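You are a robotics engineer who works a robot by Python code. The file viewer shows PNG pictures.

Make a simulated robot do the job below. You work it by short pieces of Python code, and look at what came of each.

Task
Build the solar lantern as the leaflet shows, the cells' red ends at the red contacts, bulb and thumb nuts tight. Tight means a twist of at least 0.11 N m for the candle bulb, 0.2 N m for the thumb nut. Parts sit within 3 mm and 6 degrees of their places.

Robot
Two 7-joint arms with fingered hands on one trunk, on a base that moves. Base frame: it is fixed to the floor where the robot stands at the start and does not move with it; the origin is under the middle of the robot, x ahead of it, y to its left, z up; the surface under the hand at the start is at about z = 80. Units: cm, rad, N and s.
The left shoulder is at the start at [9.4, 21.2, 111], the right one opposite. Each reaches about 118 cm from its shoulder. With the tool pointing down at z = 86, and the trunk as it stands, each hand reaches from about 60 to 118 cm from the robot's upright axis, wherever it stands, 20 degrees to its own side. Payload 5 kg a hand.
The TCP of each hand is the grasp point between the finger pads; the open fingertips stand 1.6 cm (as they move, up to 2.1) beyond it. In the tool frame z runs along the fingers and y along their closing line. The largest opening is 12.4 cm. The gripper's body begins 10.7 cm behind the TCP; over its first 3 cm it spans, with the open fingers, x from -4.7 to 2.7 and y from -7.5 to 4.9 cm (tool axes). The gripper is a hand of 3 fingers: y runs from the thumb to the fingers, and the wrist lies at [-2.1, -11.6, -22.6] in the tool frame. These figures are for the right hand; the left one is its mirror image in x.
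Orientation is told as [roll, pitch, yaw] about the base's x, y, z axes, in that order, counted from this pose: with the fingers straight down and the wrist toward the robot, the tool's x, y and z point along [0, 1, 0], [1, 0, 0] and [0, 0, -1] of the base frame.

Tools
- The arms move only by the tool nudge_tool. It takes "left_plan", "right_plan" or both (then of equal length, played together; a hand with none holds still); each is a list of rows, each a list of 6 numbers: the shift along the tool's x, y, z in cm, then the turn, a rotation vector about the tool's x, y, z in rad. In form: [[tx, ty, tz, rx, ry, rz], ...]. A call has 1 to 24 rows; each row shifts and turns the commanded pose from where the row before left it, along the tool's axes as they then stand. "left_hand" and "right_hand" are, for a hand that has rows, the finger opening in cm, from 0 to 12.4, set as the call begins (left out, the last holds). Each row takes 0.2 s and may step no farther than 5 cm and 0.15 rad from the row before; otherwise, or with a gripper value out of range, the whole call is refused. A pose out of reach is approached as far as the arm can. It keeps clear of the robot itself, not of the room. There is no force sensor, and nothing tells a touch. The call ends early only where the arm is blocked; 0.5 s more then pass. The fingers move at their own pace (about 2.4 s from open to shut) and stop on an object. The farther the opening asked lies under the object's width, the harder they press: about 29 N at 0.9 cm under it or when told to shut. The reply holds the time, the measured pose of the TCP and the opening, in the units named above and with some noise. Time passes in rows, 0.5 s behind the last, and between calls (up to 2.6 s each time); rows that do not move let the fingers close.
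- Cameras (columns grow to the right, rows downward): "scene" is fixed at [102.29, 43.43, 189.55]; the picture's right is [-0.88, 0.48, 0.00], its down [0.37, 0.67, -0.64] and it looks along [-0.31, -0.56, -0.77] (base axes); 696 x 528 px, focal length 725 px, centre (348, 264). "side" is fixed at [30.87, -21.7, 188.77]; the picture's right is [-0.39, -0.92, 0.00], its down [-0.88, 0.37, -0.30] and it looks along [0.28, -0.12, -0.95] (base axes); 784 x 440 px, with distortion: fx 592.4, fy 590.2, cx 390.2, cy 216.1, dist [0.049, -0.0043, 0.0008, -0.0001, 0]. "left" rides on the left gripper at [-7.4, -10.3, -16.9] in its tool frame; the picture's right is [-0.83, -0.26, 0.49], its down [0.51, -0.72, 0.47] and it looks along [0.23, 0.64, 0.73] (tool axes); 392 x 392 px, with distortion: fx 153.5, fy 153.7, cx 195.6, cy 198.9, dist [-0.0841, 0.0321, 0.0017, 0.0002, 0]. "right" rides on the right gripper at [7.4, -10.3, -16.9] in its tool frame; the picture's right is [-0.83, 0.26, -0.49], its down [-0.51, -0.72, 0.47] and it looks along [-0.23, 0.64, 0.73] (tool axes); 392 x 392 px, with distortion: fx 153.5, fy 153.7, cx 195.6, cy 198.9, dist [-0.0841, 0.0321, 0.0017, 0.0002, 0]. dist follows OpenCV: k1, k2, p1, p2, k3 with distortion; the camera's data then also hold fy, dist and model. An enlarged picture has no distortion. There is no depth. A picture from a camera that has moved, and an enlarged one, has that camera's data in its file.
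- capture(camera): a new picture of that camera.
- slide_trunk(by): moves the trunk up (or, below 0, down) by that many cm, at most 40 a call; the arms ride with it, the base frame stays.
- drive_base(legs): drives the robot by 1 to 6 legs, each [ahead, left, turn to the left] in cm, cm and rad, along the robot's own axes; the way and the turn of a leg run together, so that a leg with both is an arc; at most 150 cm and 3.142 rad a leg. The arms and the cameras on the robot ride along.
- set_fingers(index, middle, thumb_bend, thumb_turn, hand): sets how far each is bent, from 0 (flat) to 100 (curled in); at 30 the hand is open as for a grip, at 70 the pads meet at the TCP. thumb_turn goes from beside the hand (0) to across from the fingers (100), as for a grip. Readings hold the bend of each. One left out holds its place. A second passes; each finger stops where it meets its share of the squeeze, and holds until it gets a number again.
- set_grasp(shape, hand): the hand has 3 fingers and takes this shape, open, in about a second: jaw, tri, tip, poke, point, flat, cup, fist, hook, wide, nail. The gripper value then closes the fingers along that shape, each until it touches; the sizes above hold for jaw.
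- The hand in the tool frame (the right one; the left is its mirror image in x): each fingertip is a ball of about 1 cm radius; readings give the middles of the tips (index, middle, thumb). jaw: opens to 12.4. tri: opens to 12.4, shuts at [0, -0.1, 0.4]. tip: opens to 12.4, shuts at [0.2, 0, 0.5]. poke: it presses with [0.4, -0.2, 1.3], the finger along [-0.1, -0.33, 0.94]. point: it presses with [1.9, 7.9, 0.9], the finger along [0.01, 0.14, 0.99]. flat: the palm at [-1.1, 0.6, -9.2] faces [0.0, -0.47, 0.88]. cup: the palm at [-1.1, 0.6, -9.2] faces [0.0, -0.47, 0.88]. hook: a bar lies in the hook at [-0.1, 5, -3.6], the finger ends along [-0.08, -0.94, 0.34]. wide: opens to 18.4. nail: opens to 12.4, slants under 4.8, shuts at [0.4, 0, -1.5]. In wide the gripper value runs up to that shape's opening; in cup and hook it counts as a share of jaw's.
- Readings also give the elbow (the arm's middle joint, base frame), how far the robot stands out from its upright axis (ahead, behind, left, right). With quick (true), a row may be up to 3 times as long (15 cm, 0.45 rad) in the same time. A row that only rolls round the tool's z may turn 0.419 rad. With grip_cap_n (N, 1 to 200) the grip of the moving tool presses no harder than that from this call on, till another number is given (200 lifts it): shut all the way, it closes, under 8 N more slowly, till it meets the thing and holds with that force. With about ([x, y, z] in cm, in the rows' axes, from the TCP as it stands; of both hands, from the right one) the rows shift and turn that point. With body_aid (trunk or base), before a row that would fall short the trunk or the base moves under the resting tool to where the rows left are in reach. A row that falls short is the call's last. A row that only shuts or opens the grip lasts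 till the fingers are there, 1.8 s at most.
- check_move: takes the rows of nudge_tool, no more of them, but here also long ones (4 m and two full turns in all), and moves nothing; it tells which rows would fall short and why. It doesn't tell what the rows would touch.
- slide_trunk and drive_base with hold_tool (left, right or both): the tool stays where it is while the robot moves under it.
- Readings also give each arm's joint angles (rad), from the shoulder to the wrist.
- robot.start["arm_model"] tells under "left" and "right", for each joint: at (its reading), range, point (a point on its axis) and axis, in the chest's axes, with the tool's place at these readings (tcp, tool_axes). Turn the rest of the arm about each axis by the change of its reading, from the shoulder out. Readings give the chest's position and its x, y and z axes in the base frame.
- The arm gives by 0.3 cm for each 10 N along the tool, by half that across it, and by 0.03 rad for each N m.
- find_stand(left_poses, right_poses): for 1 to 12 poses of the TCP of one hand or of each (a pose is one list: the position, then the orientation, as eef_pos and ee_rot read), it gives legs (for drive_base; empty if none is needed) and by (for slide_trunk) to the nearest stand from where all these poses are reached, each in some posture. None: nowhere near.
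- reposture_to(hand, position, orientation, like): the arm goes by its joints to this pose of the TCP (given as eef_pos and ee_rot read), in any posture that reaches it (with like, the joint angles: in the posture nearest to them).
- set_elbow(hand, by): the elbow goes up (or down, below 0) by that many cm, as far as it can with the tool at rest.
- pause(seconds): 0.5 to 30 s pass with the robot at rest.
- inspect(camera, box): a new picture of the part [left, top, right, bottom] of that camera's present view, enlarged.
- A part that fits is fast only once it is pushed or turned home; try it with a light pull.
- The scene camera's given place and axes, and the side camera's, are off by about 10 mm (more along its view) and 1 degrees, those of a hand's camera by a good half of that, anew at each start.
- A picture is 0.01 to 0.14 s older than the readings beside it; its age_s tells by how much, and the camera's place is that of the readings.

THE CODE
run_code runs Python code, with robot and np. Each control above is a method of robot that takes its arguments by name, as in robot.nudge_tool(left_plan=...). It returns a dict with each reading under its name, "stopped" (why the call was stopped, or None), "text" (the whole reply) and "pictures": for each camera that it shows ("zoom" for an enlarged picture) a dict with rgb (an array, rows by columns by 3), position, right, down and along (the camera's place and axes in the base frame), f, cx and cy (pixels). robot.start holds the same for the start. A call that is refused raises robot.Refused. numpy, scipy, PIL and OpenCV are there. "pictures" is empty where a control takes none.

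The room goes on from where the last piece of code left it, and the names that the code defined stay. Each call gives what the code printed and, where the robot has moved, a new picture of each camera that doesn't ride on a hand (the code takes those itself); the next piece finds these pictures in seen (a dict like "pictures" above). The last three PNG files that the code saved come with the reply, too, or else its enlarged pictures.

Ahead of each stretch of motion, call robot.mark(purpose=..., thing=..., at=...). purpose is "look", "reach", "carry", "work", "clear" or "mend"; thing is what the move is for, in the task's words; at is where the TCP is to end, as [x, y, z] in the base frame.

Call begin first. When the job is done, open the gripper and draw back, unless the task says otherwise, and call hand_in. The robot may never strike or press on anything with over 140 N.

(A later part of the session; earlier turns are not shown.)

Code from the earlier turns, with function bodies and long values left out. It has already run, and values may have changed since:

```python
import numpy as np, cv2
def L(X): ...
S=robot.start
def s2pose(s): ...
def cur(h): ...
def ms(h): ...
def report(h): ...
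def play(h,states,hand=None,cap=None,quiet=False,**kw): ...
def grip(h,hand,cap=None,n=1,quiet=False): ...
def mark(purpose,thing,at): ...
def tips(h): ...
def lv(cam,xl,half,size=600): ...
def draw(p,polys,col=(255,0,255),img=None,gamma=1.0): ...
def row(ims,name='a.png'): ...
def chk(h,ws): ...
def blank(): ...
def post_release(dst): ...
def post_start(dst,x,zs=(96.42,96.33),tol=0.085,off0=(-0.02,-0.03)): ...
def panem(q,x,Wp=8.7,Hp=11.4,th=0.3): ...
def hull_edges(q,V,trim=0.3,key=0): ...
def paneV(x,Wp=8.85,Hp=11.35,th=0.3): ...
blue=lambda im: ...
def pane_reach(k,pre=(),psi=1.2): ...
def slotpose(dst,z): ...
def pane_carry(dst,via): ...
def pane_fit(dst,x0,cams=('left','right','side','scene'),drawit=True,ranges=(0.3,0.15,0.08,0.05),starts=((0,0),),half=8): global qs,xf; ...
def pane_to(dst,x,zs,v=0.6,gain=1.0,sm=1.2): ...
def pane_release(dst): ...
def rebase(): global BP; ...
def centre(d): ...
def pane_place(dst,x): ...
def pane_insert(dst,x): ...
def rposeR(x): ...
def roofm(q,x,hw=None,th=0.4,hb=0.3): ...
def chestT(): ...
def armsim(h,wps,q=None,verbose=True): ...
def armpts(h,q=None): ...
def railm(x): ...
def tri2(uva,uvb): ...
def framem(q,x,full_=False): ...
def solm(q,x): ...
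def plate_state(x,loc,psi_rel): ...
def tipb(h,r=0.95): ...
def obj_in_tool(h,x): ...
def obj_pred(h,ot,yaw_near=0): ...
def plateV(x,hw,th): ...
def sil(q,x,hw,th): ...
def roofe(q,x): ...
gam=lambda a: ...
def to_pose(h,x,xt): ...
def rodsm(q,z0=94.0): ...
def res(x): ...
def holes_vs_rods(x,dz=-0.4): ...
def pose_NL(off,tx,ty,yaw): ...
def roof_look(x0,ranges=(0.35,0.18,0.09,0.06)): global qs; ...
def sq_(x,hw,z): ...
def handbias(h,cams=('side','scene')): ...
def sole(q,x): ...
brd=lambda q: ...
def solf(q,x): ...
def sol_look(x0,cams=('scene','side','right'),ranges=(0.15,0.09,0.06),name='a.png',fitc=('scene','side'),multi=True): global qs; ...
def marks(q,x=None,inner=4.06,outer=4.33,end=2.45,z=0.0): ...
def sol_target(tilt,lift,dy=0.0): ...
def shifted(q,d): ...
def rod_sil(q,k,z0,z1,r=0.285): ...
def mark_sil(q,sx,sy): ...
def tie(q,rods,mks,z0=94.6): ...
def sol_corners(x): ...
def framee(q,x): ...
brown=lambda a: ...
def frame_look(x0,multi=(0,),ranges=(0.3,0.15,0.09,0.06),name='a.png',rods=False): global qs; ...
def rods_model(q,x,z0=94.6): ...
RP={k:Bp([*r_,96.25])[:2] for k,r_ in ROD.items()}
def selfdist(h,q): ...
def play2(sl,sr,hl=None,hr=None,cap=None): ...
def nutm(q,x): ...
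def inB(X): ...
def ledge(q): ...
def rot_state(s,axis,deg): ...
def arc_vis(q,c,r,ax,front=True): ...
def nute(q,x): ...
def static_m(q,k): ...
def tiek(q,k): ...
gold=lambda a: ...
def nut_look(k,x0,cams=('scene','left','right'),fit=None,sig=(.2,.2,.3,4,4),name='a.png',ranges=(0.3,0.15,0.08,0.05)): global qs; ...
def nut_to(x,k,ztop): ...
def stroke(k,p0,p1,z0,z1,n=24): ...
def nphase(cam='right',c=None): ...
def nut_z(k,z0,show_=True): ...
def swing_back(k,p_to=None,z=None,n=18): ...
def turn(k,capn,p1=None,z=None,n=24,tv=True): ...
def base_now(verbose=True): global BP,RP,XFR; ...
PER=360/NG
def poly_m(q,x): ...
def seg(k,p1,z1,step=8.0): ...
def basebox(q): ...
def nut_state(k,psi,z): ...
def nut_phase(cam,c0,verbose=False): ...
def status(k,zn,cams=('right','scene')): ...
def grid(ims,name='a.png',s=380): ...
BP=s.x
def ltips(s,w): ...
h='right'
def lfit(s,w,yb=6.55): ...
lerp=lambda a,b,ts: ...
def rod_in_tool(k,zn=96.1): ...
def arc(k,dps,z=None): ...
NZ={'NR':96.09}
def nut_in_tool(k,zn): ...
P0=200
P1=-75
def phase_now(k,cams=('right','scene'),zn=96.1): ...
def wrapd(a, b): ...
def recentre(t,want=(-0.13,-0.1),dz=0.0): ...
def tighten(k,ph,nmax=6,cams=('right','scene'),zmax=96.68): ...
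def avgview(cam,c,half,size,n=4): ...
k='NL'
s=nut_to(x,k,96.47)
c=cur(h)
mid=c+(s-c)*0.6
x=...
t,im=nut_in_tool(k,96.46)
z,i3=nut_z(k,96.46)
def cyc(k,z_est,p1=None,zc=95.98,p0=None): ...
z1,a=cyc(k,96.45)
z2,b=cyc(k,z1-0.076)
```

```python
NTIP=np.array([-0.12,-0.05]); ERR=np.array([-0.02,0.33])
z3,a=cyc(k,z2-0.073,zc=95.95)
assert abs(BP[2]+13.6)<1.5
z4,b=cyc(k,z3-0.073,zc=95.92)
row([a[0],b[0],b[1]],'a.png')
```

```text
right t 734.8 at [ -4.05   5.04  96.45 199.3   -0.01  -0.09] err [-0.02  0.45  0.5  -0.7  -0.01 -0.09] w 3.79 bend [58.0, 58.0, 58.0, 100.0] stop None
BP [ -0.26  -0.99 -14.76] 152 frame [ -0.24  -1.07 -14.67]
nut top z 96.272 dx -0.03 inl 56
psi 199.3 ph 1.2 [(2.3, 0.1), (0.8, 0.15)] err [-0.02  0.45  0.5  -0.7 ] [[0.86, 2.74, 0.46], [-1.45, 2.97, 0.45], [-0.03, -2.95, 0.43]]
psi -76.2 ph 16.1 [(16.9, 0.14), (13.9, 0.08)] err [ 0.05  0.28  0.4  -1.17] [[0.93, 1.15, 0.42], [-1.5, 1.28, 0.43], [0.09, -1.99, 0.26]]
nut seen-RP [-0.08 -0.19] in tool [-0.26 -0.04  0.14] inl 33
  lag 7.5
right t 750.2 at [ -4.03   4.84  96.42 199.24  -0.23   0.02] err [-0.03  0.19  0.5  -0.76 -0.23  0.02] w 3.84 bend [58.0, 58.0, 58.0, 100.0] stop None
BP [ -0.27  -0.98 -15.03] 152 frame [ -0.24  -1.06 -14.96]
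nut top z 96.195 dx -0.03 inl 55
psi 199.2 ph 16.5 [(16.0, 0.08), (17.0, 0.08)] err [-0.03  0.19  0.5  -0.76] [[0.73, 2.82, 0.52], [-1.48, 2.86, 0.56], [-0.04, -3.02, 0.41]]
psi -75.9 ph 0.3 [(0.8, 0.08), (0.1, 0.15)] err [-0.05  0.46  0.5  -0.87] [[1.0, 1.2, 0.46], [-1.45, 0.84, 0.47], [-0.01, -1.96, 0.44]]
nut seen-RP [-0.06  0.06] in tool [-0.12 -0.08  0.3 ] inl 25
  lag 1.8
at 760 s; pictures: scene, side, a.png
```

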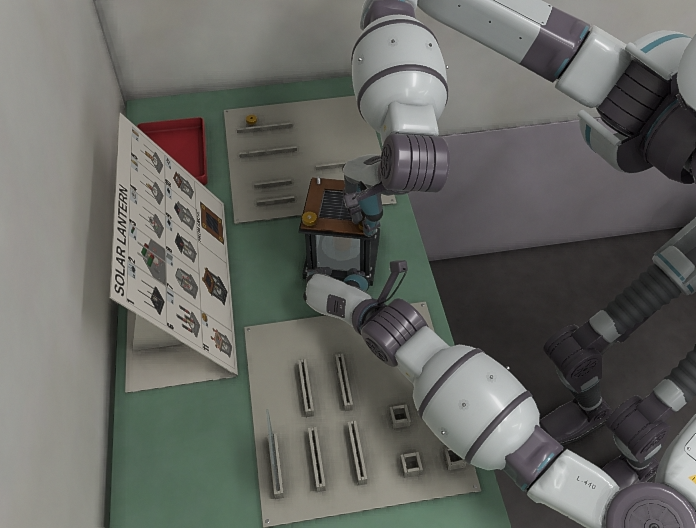

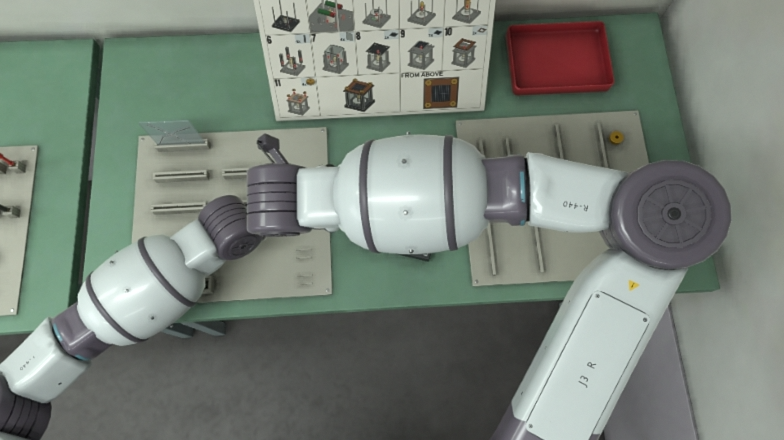

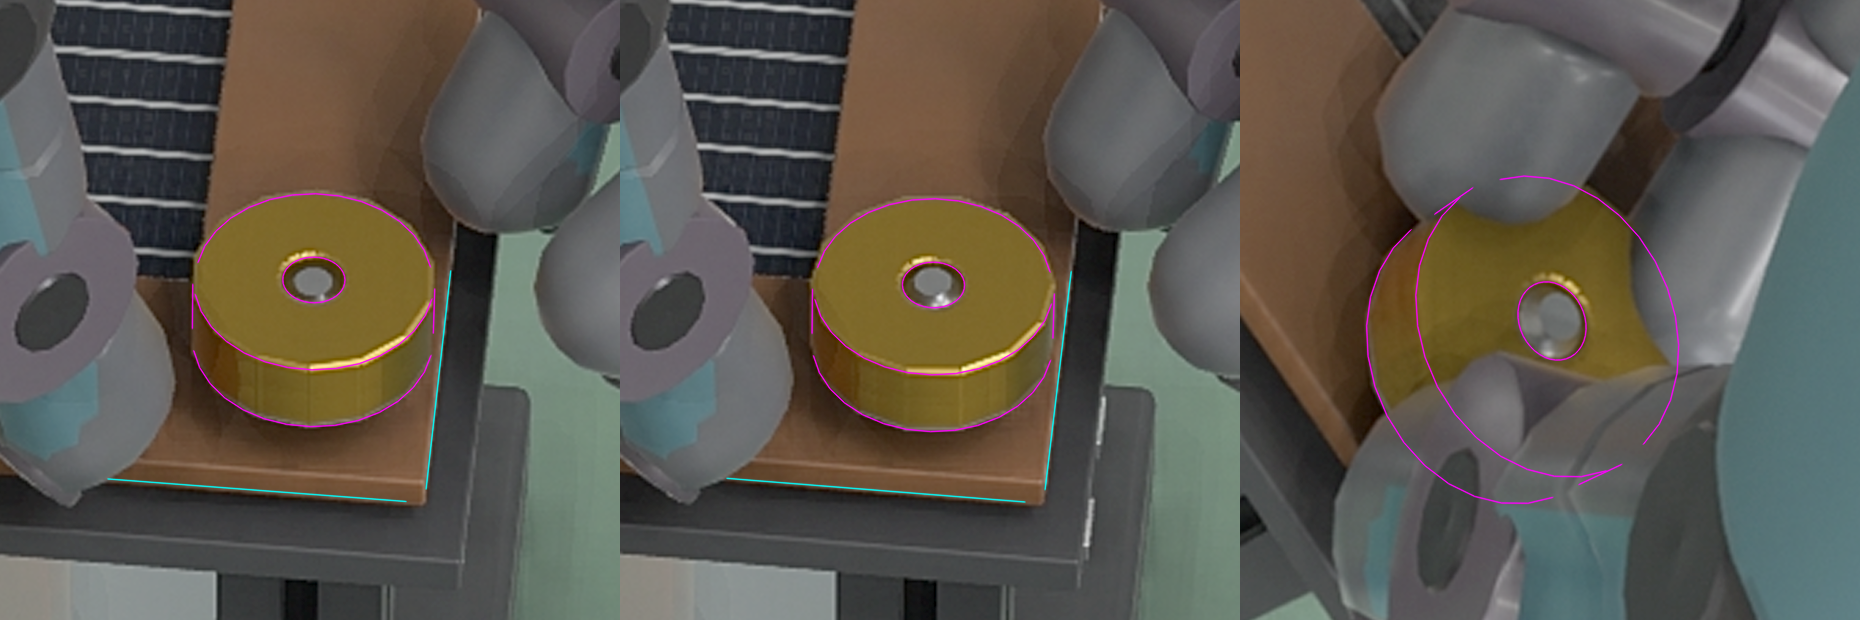

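```python
swing_back(k,200,95.92); base_now()
z,i0=nut_z(k,96.12); pa,_=phase_now(k,zn=z); psa=ms(h)[3]
A=(z-96.06)*3600; print('left about',A)
grip(h,0,cap=7,quiet=True)
p=200-max(60,min(A-50,190))
seg(k,p,95.9,step=8.0)
ph,im=phase_now(k,zn=96.08); t,it=nut_in_tool(k,96.08)
print('  lag %.1f'%(((ph-pa)-(ms(h)[3]-psa)+PER/2)%PER-PER/2))
row([i0,it,cv2.resize(im[1],(620,620))],'a.png')
```

```text
right t 765.9 at [ -3.93   4.86  96.34 199.08   0.04   0.14] err [ 0.05  0.18  0.42 -0.92  0.04  0.14] w 3.94 bend [58.0, 58.0, 57.0, 100.0] stop None
BP [ -0.37  -0.91 -16.18] 156 frame [ -0.35  -0.99 -16.11]
nut top z 96.124 dx -0.02 inl 56
psi 199.1 ph 0.2 [(0.4, 0.13), (0.1, 0.16)] err [ 0.05  0.18  0.42 -0.92] [[0.73, 2.82, 0.43], [-1.5, 2.8, 0.57], [0.0, -2.99, 0.25]]
left about 228.84954814756497
psi 20.0 ph 6.8 [(5.1, 0.06), (7.8, 0.08)] err [-0.06  0.46  0.57 -1.13] [[0.94, 1.25, 0.61], [-1.53, 1.03, 0.39], [0.07, -1.8, 0.4]]
nut seen-RP [0.11 0.1 ] in tool [-0.2   0.07  0.39] inl 24
  lag 5.6
at 773 s; pictures: scene, side, a.png
```

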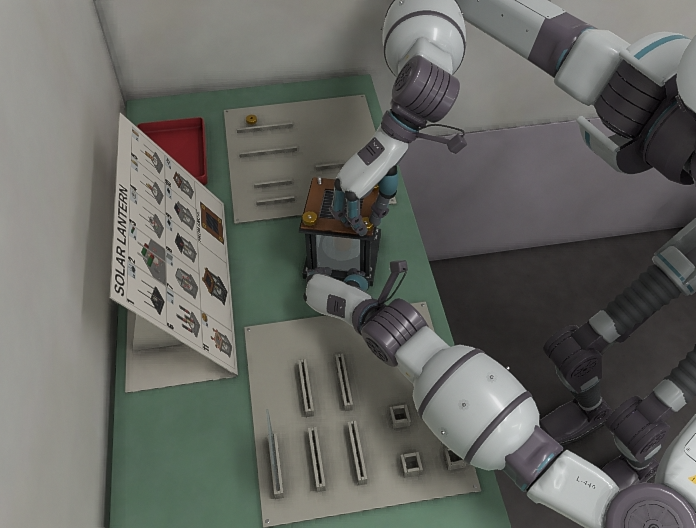

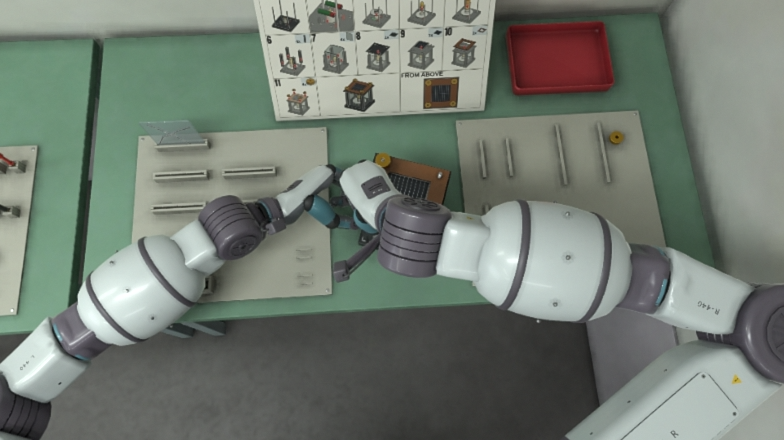

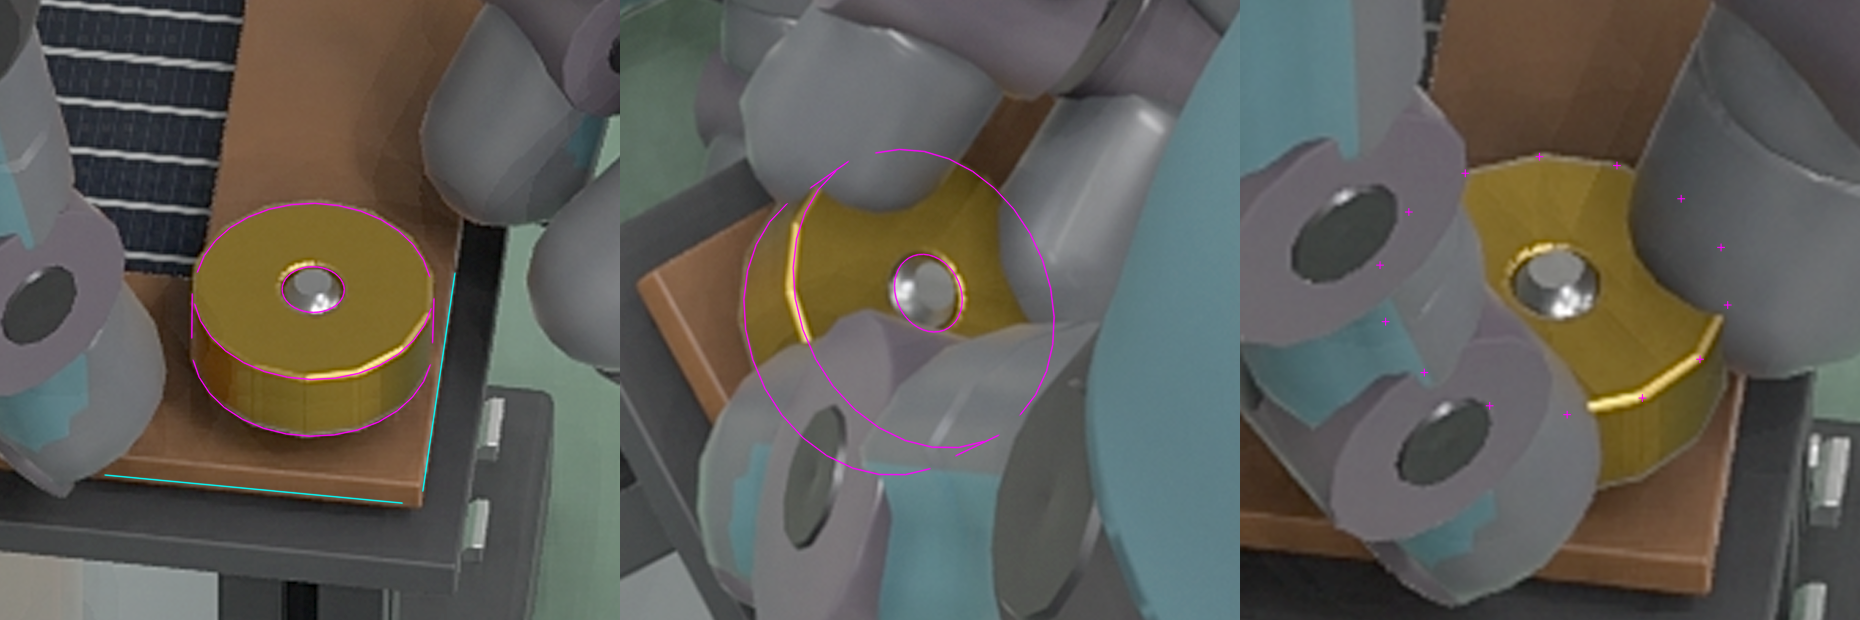

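```python
base_now(); y0=BP[2]
ims=[]; low=0
for i in range(6):
    if cur(h)[3]-16<-81: break
    play(h,arc(k,[-8,-16]),quiet=True)
    p2,im=phase_now(k,zn=96.07); ims.append(im); d=wrapd(ph,p2); ph=p2; print('   advance %.1f'%d)
    low=low+1 if d<8 else 0
    if low>=2 or ms(h)[2]>96.68 or abs(S['right_fingertips'][2][0])>0.75: break
grid(ims[-4:],'a.png',s=460); t,it=nut_in_tool(k,96.06); base_now();
```

```text
BP [ -0.45  -0.85 -17.05] 145 frame [ -0.42  -0.9  -17.1 ]
psi 3.9 ph 15.0 [(14.5, 0.09), (18.3, 0.04)] err [-0.03  0.45  0.51 -1.3 ] [[0.84, 1.07, 0.58], [-1.47, 1.02, 0.5], [0.07, -1.8, 0.4]]
   advance 17.5
psi -12.1 ph 0.9 [(0.6, 0.09), (1.5, 0.07)] err [-0.05  0.42  0.48 -1.29] [[0.97, 1.06, 0.51], [-1.53, 0.9, 0.51], [-0.05, -1.9, 0.48]]
   advance 14.1
psi -27.8 ph 15.8 [(15.7, 0.09), (17.3, 0.02)] err [-0.01  0.33  0.52 -0.99] [[0.97, 1.06, 0.45], [-1.59, 1.04, 0.49], [-0.12, -1.95, 0.46]]
   advance 10.8
psi -43.9 ph 4.2 [(2.9, 0.07), (5.2, 0.07)] err [ 0.04  0.46  0.44 -1.07] [[0.97, 1.06, 0.45], [-1.63, 1.12, 0.39], [-0.26, -1.85, 0.39]]
   advance 11.6
psi -59.9 ph 17.6 [(18.2, 0.05), (17.2, 0.06)] err [ 0.11  0.47  0.54 -1.07] [[0.97, 1.06, 0.45], [-1.63, 1.12, 0.39], [-0.26, -1.85, 0.39]]
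   advance 12.3
psi -75.7 ph 4.6 [(6.0, 0.08), (2.9, 0.08)] err [ 0.21  0.43  0.57 -0.84] [[0.9, 0.9, 0.53], [-1.63, 1.21, 0.47], [-0.3, -2.03, 0.41]]
   advance 13.0
nut seen-RP [-0.11 -0.24] in tool [-0.44  0.01  0.41] inl 27
BP [ -0.45  -0.87 -17.08] 99 frame [ -0.4   -0.9  -16.99]
at 778 s; pictures: scene, side, a.png
```

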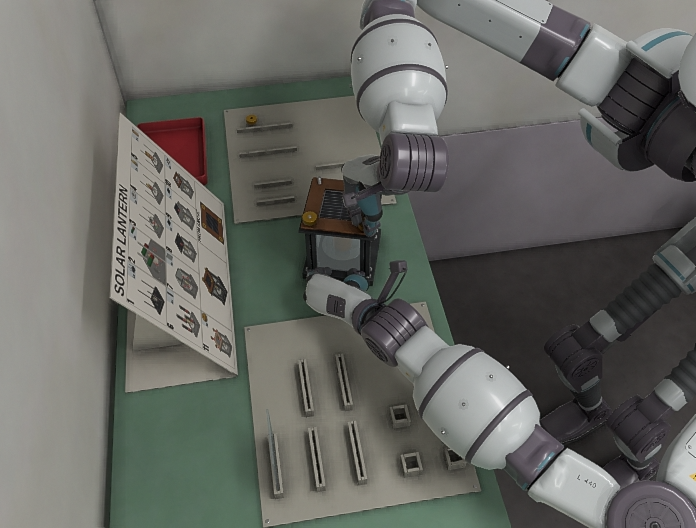

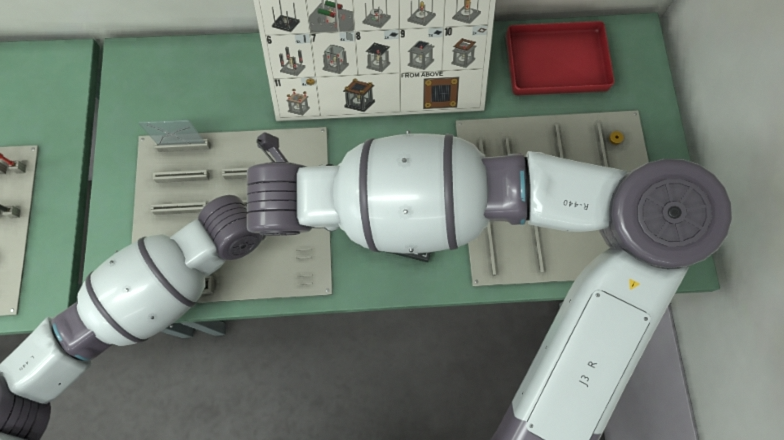

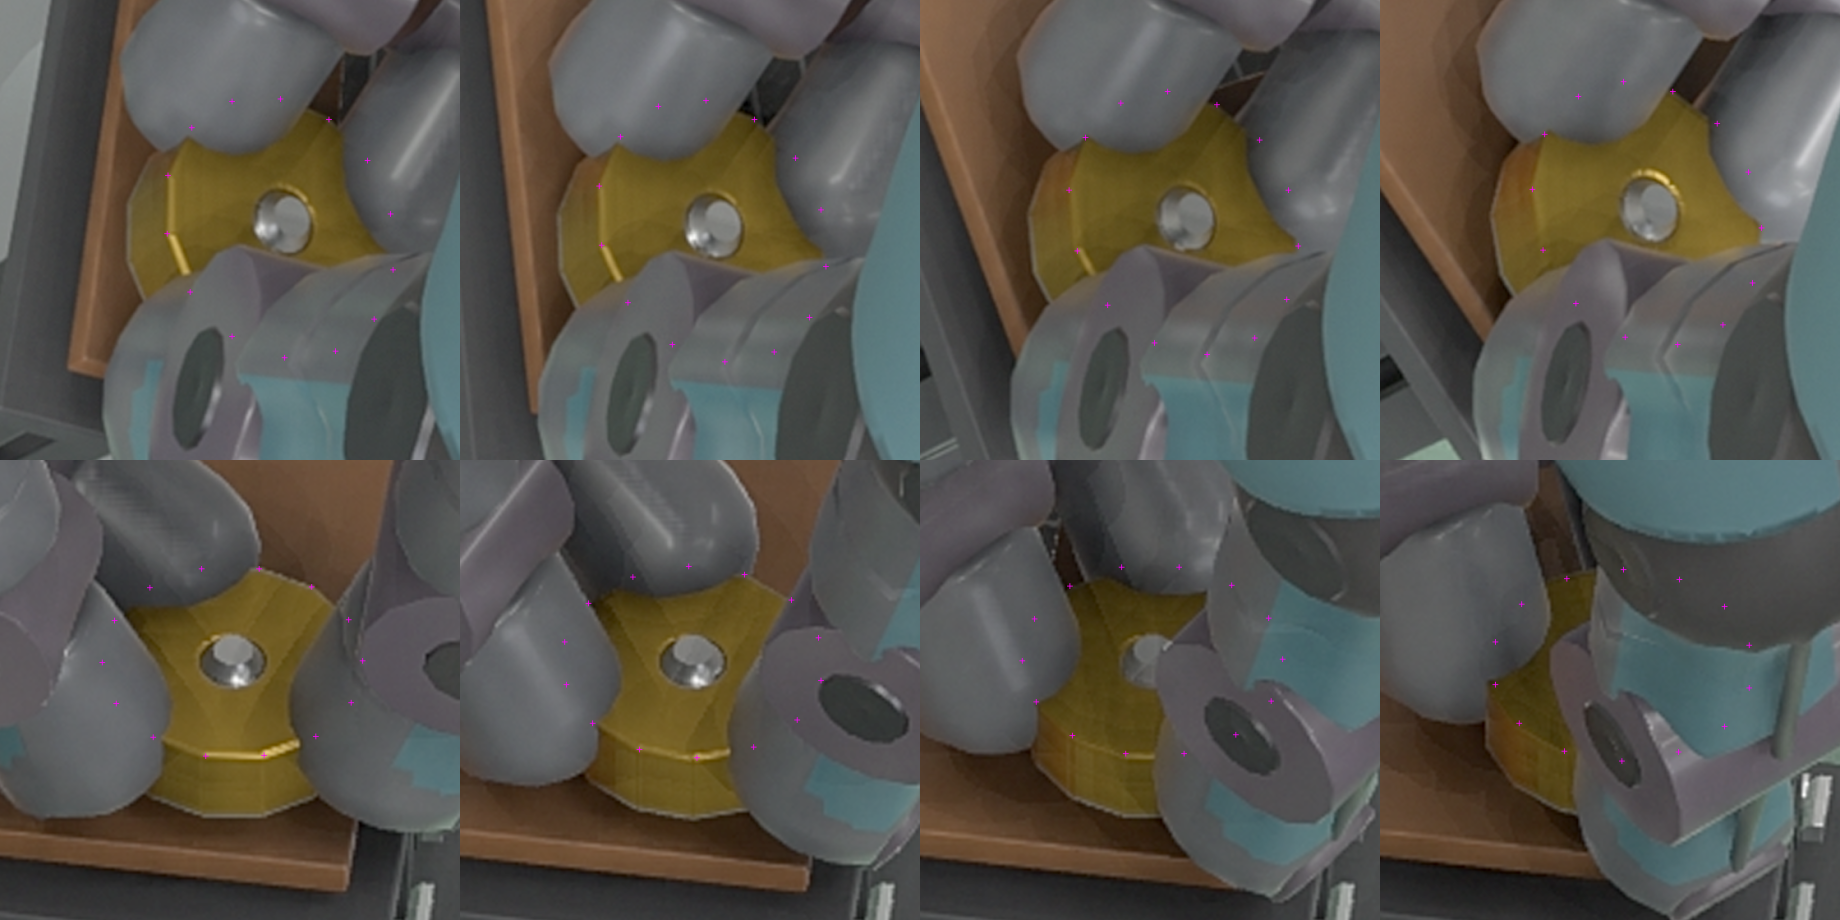

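```python
print([l for l in S['text'].split('\n') if 'allow a turn' in l])
print(chk(h,arc(k,[-16,-32,-48])))
report('left'); print([inB(t).round(2) for t in tips('left')])
c=cur(h)
for p in(-91,-107,-123):
    s=nut_state(k,max(p,-90),96.45); s[3]=p; pp,R=s2pose(s); print(p,'wrist',L(pp+R@np.array([-2.1,-11.6,-22.6])).round(1),'cam',L(pp+R@np.array([7.4,-10.3,-16.9])).round(1))
```

```text
["right joints allow a turn about the tool's z of: [0.175, -5.585]"]
right hand would fall short: row 2, 3 (row 2: joint 1, 7 at its end (1 is at the shoulder); short by 0.1 cm and 0.244 rad; another posture of the arm reaches the last pose; with body_aid the robot looks for a place from which the rows are in reach)
False
left t 778.1 at [  1.23   6.03  83.29 -13.95 -53.35  14.78] err [-0.12  0.12  0.79 -0.71 -0.43 -0.07] w 3.31 bend [61.0, 94.0, 59.0, 100.0] stop None
[array([ 2.01,  6.6 , 83.17]), array([-1.1 , 12.64, 85.76]), array([-3.13,  6.61, 83.37])]
-91 wrist [ -5.5  16.5 119. ] cam [  3.9  15.1 113.4]
-107 wrist [ -2.3  16.6 119. ] cam [  6.4  12.6 113.4]
-123 wrist [  0.9  15.8 119. ] cam [  8.2   9.5 113.4]
at 778 s; pictures: scene, side
```

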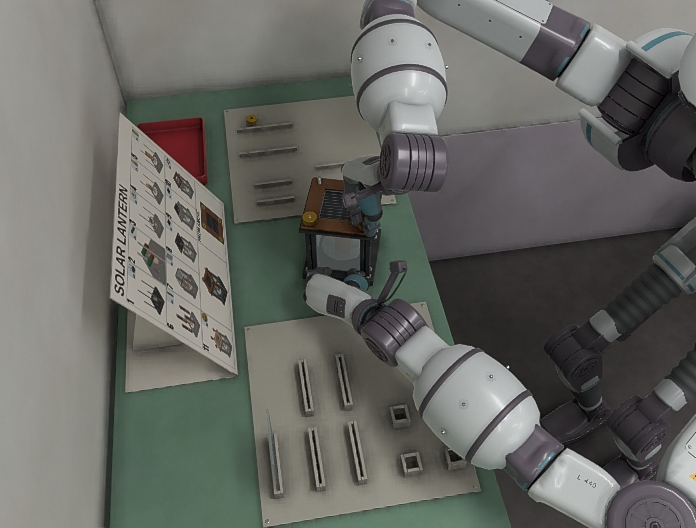

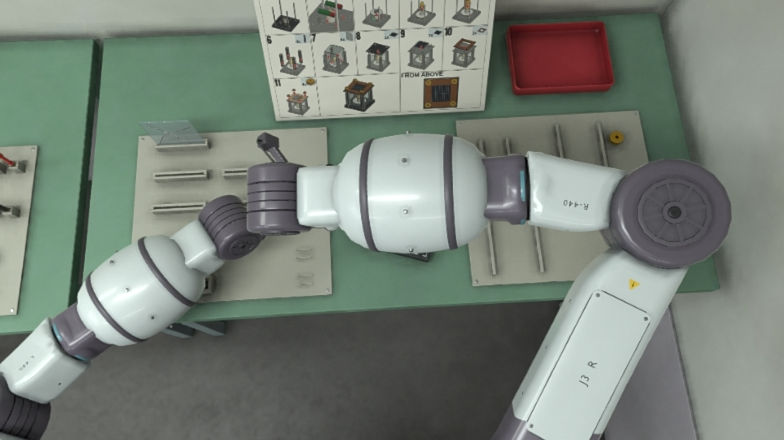

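```python
r=robot.capture(camera='side'); print([kk for kk in r.keys()][:12])
def yaw_avg(n=6):
    out=[]
    for _ in range(n):
        r=robot.capture(camera='right')
        if 'right_ee_rot' in r: out.append([*r['right_eef_pos'],*np.degrees(r['right_ee_rot'])])
        else:
            p=r['pictures']['right']; out.append([*p['position'],*np.degrees([np.arctan2(p['along'][1],p['along'][0])]*3)])
    out=np.array(out); return out.mean(0).round(3),out.std(0).round(3)
print(yaw_avg())
```

```text
['stopped', 'text', 'taken', 'pictures']
(array([  67.23 ,  -21.08 ,  113.44 , -115.545, -115.545, -115.545]), array([0., 0., 0., 0., 0., 0.]))
at 778 s; pictures: none, as the robot has not moved
```

```python
m0=ms(h); c=cur(h); print((m0-c).round(2))
play(h,[c],hand=3.8); print(S['right_fingertips'])
ph,im=phase_now(k,zn=96.06)
```

```text
[ 0.21  0.43  0.57 -0.84  0.2  -0.54]
right t 779.7 at [ -3.59   5.04  96.41 -75.87   0.01  -0.1 ] err [ 0.07  0.2   0.51 -1.02  0.01 -0.1 ] w 3.87 bend [58.0, 58.0, 57.0, 100.0] stop None
[[0.97, 2.84, 0.5], [-1.52, 2.86, 0.55], [-0.06, -2.97, 0.4]]
psi -75.9 ph 6.9 [(6.7, 0.16), (7.2, 0.11)] err [ 0.07  0.2   0.51 -1.02] [[0.97, 2.84, 0.5], [-1.52, 2.86, 0.55], [-0.06, -2.97, 0.4]]
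at 780 s; pictures: scene, side, 3480_zoom.png, 3482_zoom.png
```

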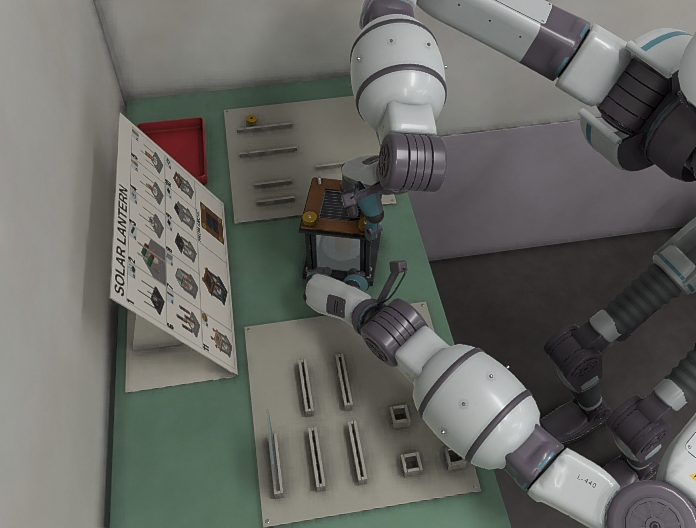

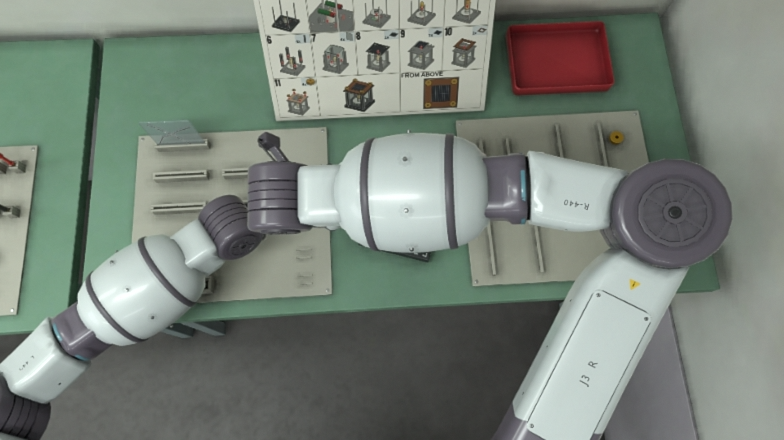

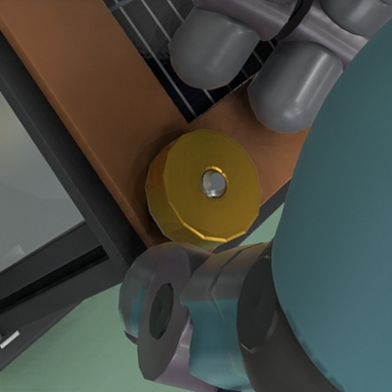

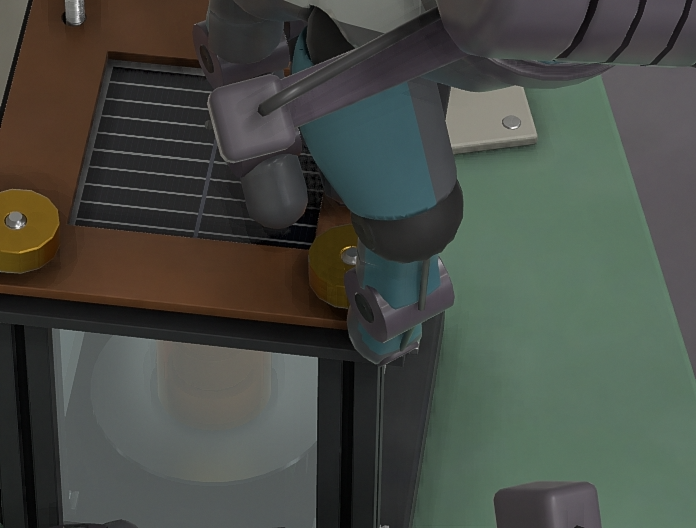

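```python
NTIP=np.array([-0.2,-0.08]); ERR=np.array([0.0,0.33])
c=cur(h); st=stroke(k,c[3],45,c[2],95.88,10); up=0.3*np.sin(np.linspace(0,np.pi,11)[1:]).clip(0)**0.5
play(h,[s+[0,0,u,0,0,0] for s,u in zip(st,up)],hand=3.3,quick=True)
base_now(); ph,im=phase_now(k,zn=96.06); print('rel',(ph-BP[2])%PER); t,it=nut_in_tool(k,96.06)
q=lv('left',[*RP[k],96.0],3.5,620); i3=draw(q,nute(q,[*RP[k],96.06,0,0]),gamma=0.7)
row([cv2.resize(im[1],(620,620)),it,i3],'a.png')
```

```text
right t 782.4 at [-3.8   5.59 96.32 43.83 -0.16 -0.09] err [ 0.1   0.27  0.44 -1.17 -0.16 -0.09] w 3.41 bend [60.0, 59.0, 59.0, 100.0] stop None
BP [ -0.45  -0.86 -17.04] 176 frame [ -0.41  -0.9  -17.02]
psi 43.8 ph 5.8 [(6.1, 0.15), (5.2, 0.09)] err [ 0.1   0.27  0.44 -1.17] [[0.83, 2.61, 0.53], [-1.54, 2.76, 0.53], [-0.04, -2.69, 0.36]]
rel 22.878761531153984
nut seen-RP [0.12 0.08] in tool [-0.2   0.03  0.26] inl 51
at 782 s; pictures: scene, side, a.png
```

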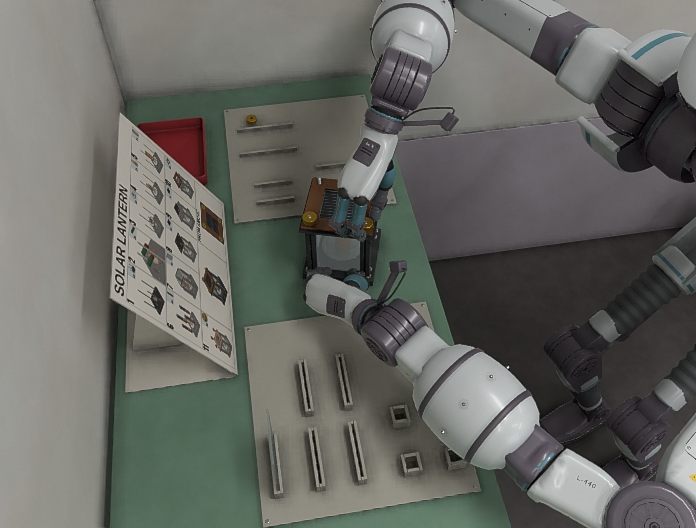

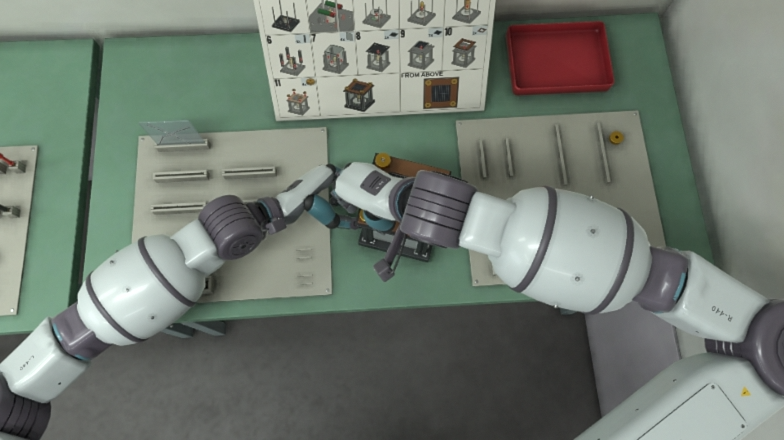

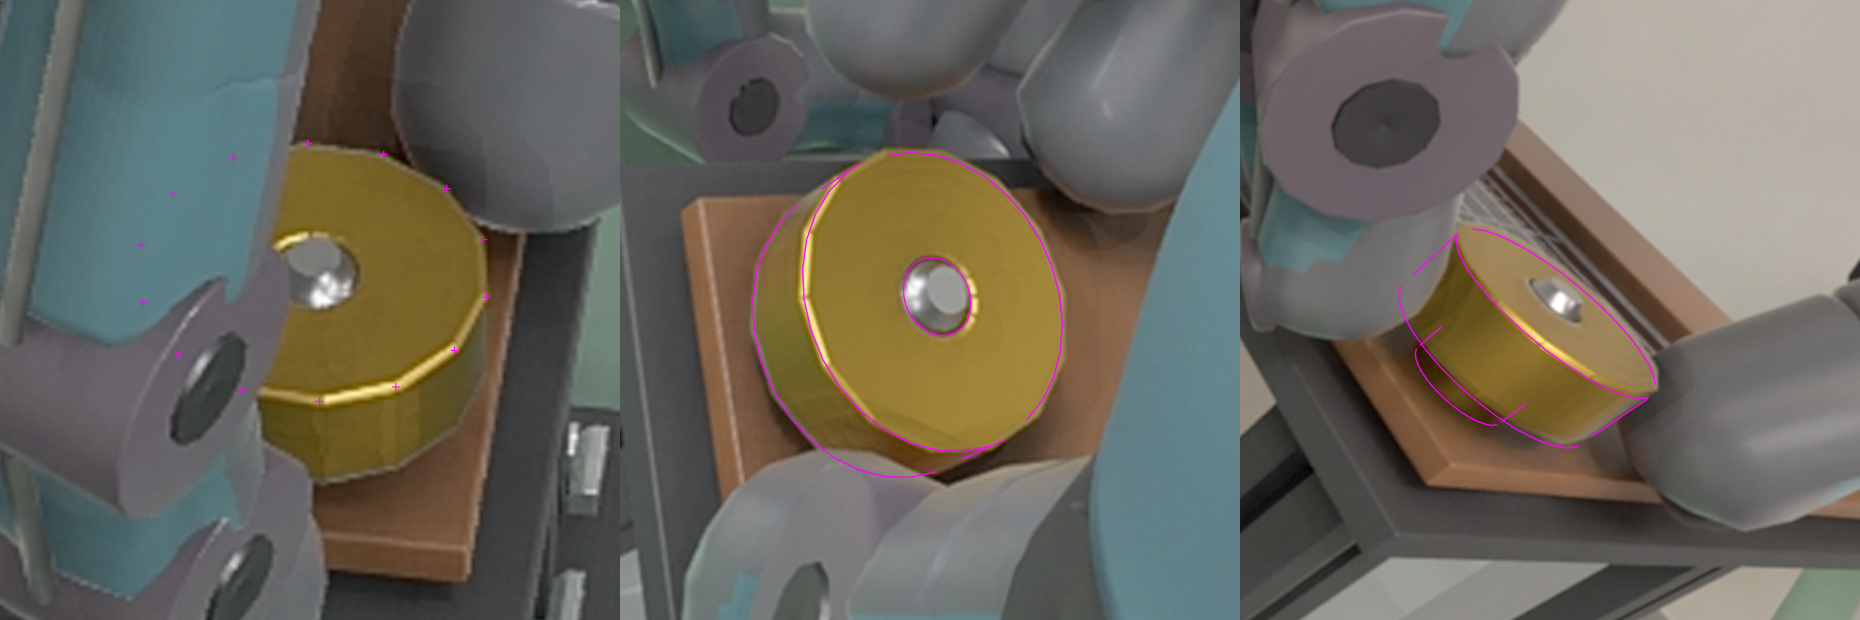

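```python
s=recentre(t,(-0.2,-0.08))
play(h,[s],quiet=True,hand=0,cap=25); grip(h,0,cap=25,quiet=True); print(S['right_fingertips'])
ph,im=phase_now(k,zn=96.06); t,it=nut_in_tool(k,96.06); base_now()
q=lv('left',[*RP[k],96.0],3.5,620); i3=draw(q,nute(q,[*RP[k],96.06,0,0]),gamma=0.7)
row([cv2.resize(im[1],(620,620)),it,i3],'a.png')
```

```text
[[0.88, 1.19, 0.48], [-1.47, 1.22, 0.4], [0.13, -1.9, 0.35]]
psi 43.8 ph 6.0 [(6.7, 0.09), (3.6, 0.05)] err [-0.02  0.21  0.41 -1.24] [[0.88, 1.19, 0.48], [-1.47, 1.22, 0.4], [0.13, -1.9, 0.35]]
nut seen-RP [0.06 0.05] in tool [-0.22 -0.02  0.23] inl 27
BP [ -0.45  -0.86 -17.05] 166 frame [ -0.41  -0.9  -17.02]
at 784 s; pictures: scene, side, a.png
```

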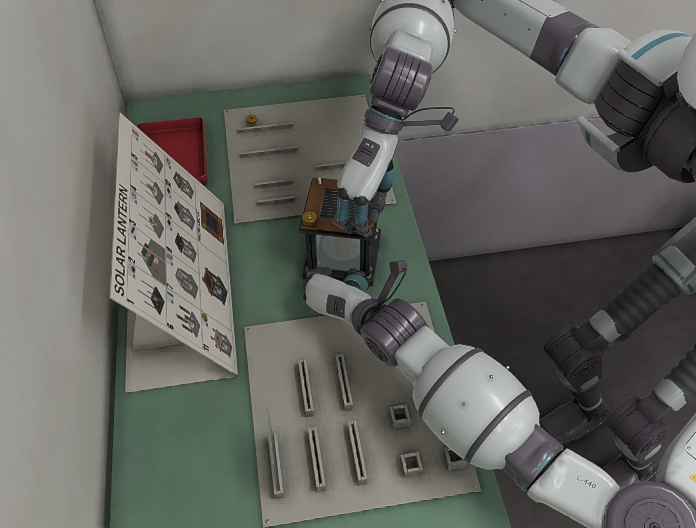

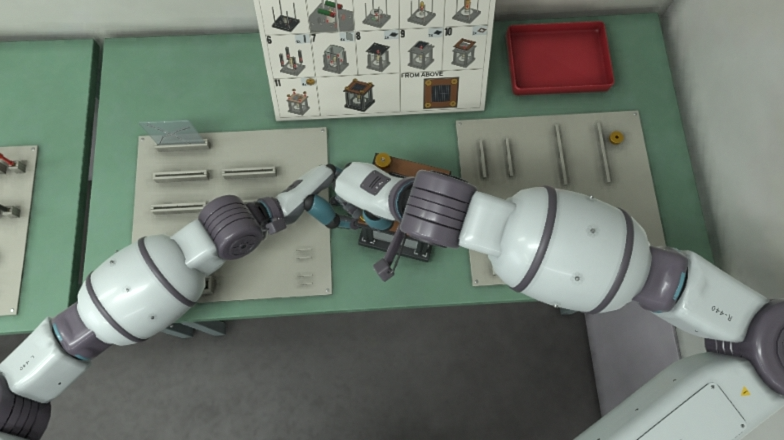

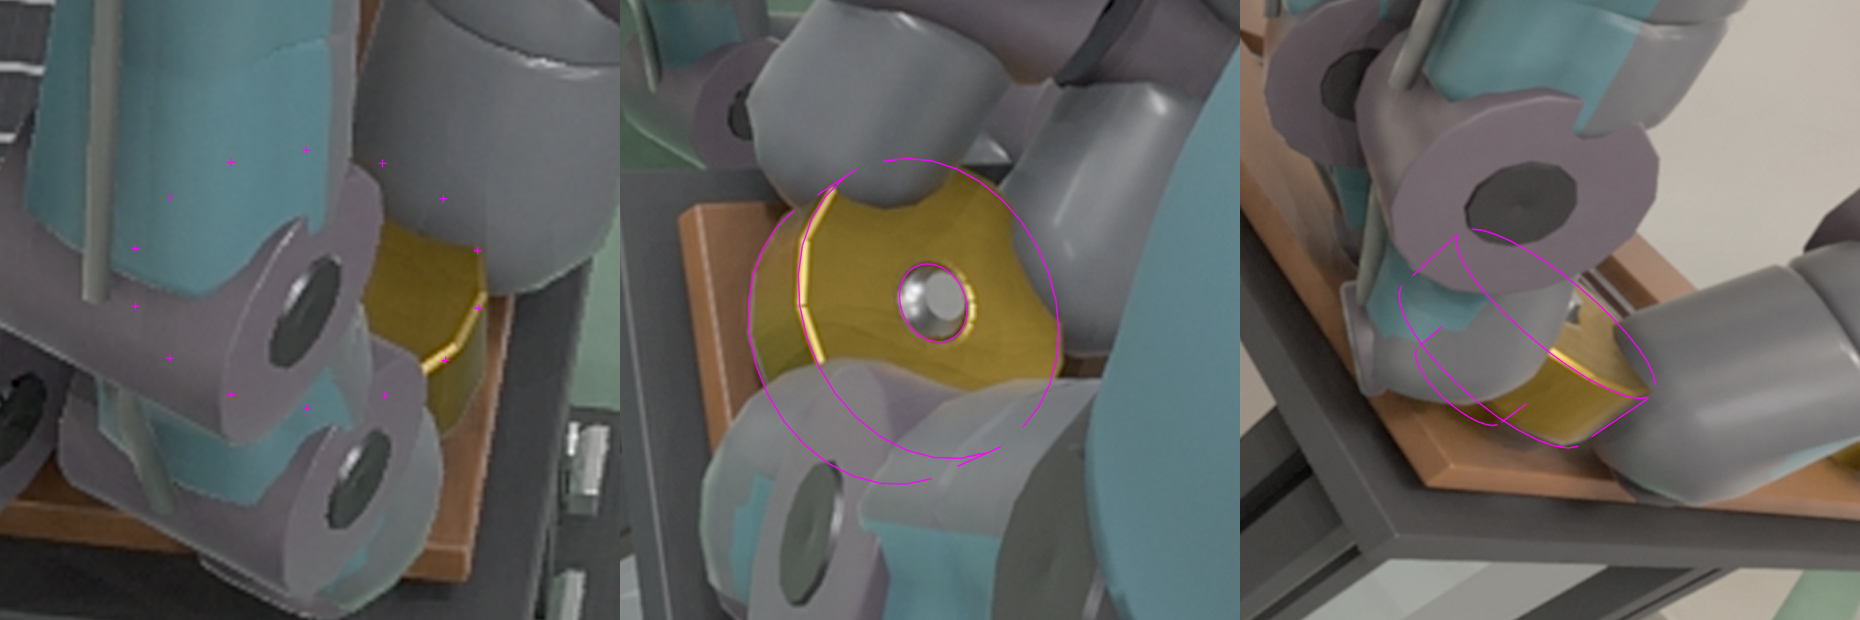

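```python
ims=[]; low=0; tot=0
for i in range(4):
    st=arc(k,[-8,-16]); 
    if i==0: st=[cur(h)]*2+st
    play(h,st,quiet=True)
    p2,im=phase_now(k,zn=96.06); ims.append(im); d=wrapd(ph,p2); ph=p2; tot+=d; print('   advance %.1f tot %.1f'%(d,tot))
    low=low+1 if d<3 else 0
    if (low>=2 and i>=2) or ms(h)[2]>96.62 or abs(S['right_fingertips'][2][0])>0.85: break
grid(ims[-4:],'a.png',s=460); t,it=nut_in_tool(k,96.06); base_now();
```

```text
psi 28.0 ph 7.5 [(7.2, 0.08), (7.6, 0.12)] err [-0.26  0.48  0.39 -0.98] [[0.81, 0.91, 0.36], [-1.6, 1.03, 0.26], [-0.31, -1.78, 0.36]]
   advance -1.5 tot -1.5
psi 12.3 ph 1.1 [(25.4, 0.07), (2.1, 0.08)] err [-0.13  0.42  0.46 -0.68] [[0.94, 0.77, 0.39], [-1.69, 1.17, 0.43], [-0.47, -1.68, 0.3]]
   advance 6.4 tot 4.9
psi -3.6 ph 13.3 [(11.8, 0.03), (14.4, 0.03)] err [-0.15  0.55  0.46 -0.62] [[0.9, 0.63, 0.43], [-1.47, 1.1, 0.33], [-0.3, -1.76, 0.3]]
   advance 13.5 tot 18.4
psi -19.9 ph 3.6 [(8.0, 0.25), (0.8, 0.3)] err [ 0.41  0.45  0.4  -0.91] [[0.71, 0.51, 0.45], [-1.6, 0.84, 0.18], [1.41, -0.1, -0.17]]
   advance 9.7 tot 28.1
nut seen-RP [0.19 0.14] in tool [-0.3  -0.4   0.21] inl 18
BP [ -0.49  -0.88 -17.42] 96 frame [ -0.42  -0.97 -16.76]
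at 788 s; pictures: scene, side, a.png
```

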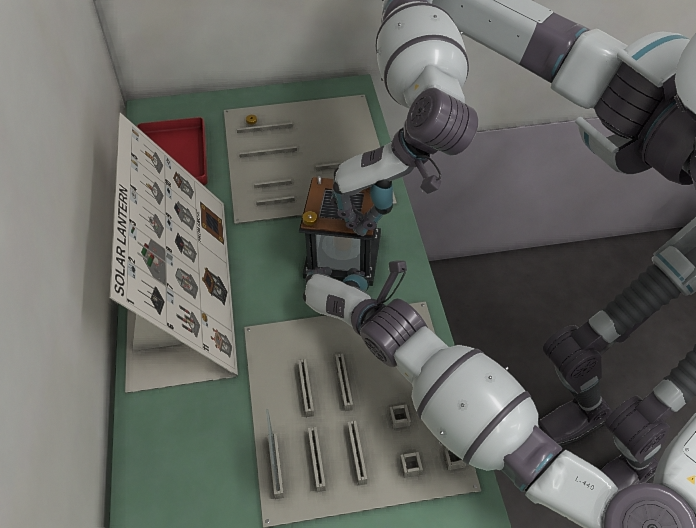

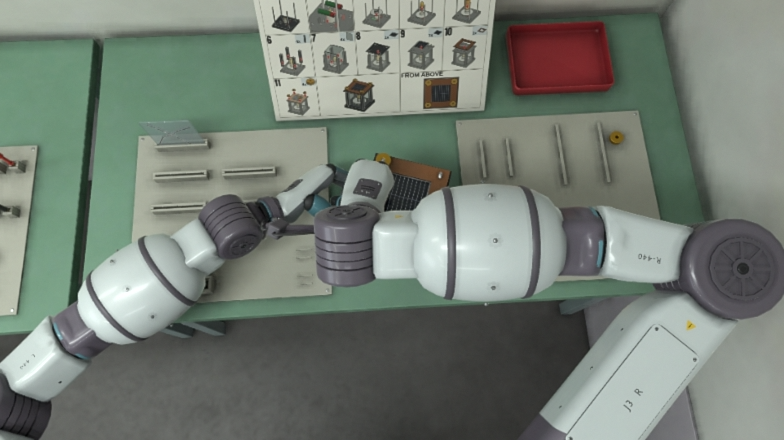

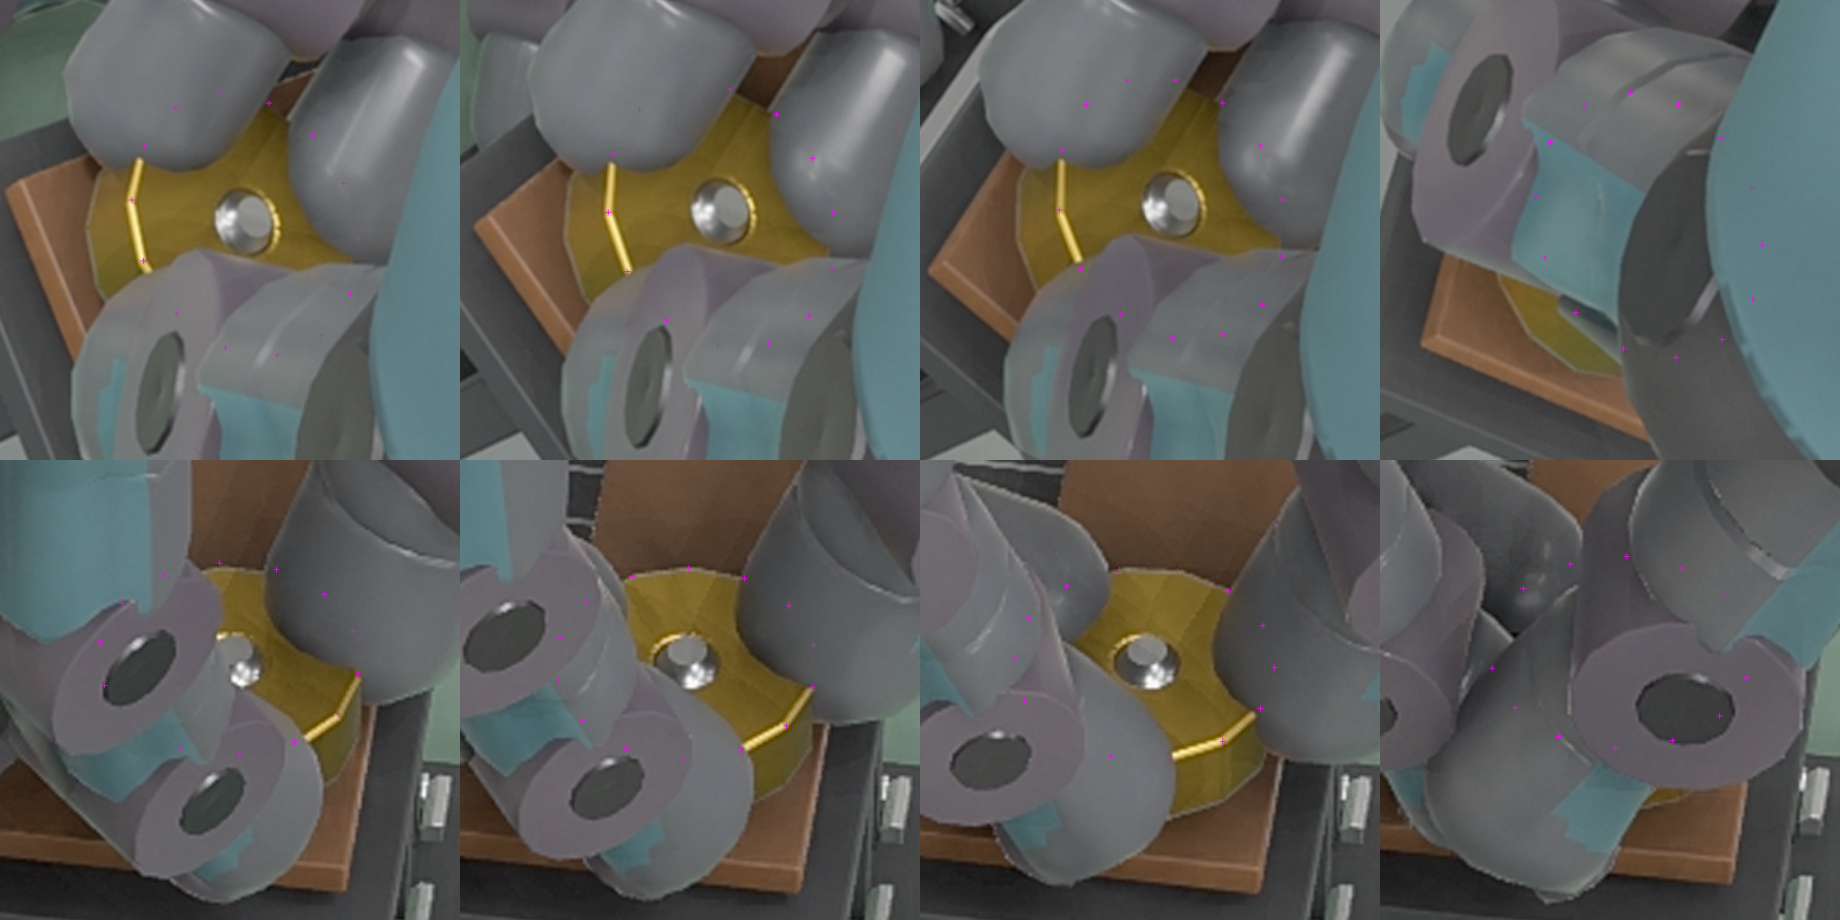

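```python
c=cur(h); mark('clear','thumb nut',c[:3]+[1,-4,5])
play(h,[c+[0,0,0.4,0,0,0],c+[0,0,0.8,0,0,0],c+[0,0,1.3,0,0,0],c+[0,0,2.0,0,0,0],c+[0.1,-0.3,3.0,1,0,0],c+[0.6,-1.5,4.0,3,0,0],c+[1.5,-4,4.8,5,0,0],c+[2.6,-7.5,5.0,7,0,0],c+[3.8,-11,5.0,9,0,0]],hand=4.4)
DONE=['NR','FL','NL']; NZ['NL']=96.06; base_now()
ims=[]
for kk in DONE:
    print(kk,end=' '); z,i0=nut_z(kk,96.07); r=nut_phase('scene',np.array([*RP[kk],96.07])); print('  phase rel',(r[0]-BP[2])%PER,r[1]); ims.append(cv2.resize(r[2],(620,620)))
row(ims,'a.png')
```

```text
right t 790.1 at [ -0.04  -5.53 101.33 -10.88  -0.06   0.01] err [-0.34  0.25  0.45 -0.88 -0.06  0.01] w 4.3 bend [56.0, 56.0, 56.0, 100.0] stop None
BP [ -0.51  -0.95 -16.22] 300 frame [ -0.48  -0.98 -16.12]
NR nut top z 96.094 dx -0.03 inl 54
  phase rel 0.40971973660669647 0.14824151803728255
FL nut top z 96.061 dx 0.00 inl 57
  phase rel 2.177433065465884 0.13571925954787042
NL nut top z 96.056 dx -0.03 inl 56
  phase rel 24.106779859325215 0.13298478434506955
at 790 s; pictures: scene, side, a.png
```

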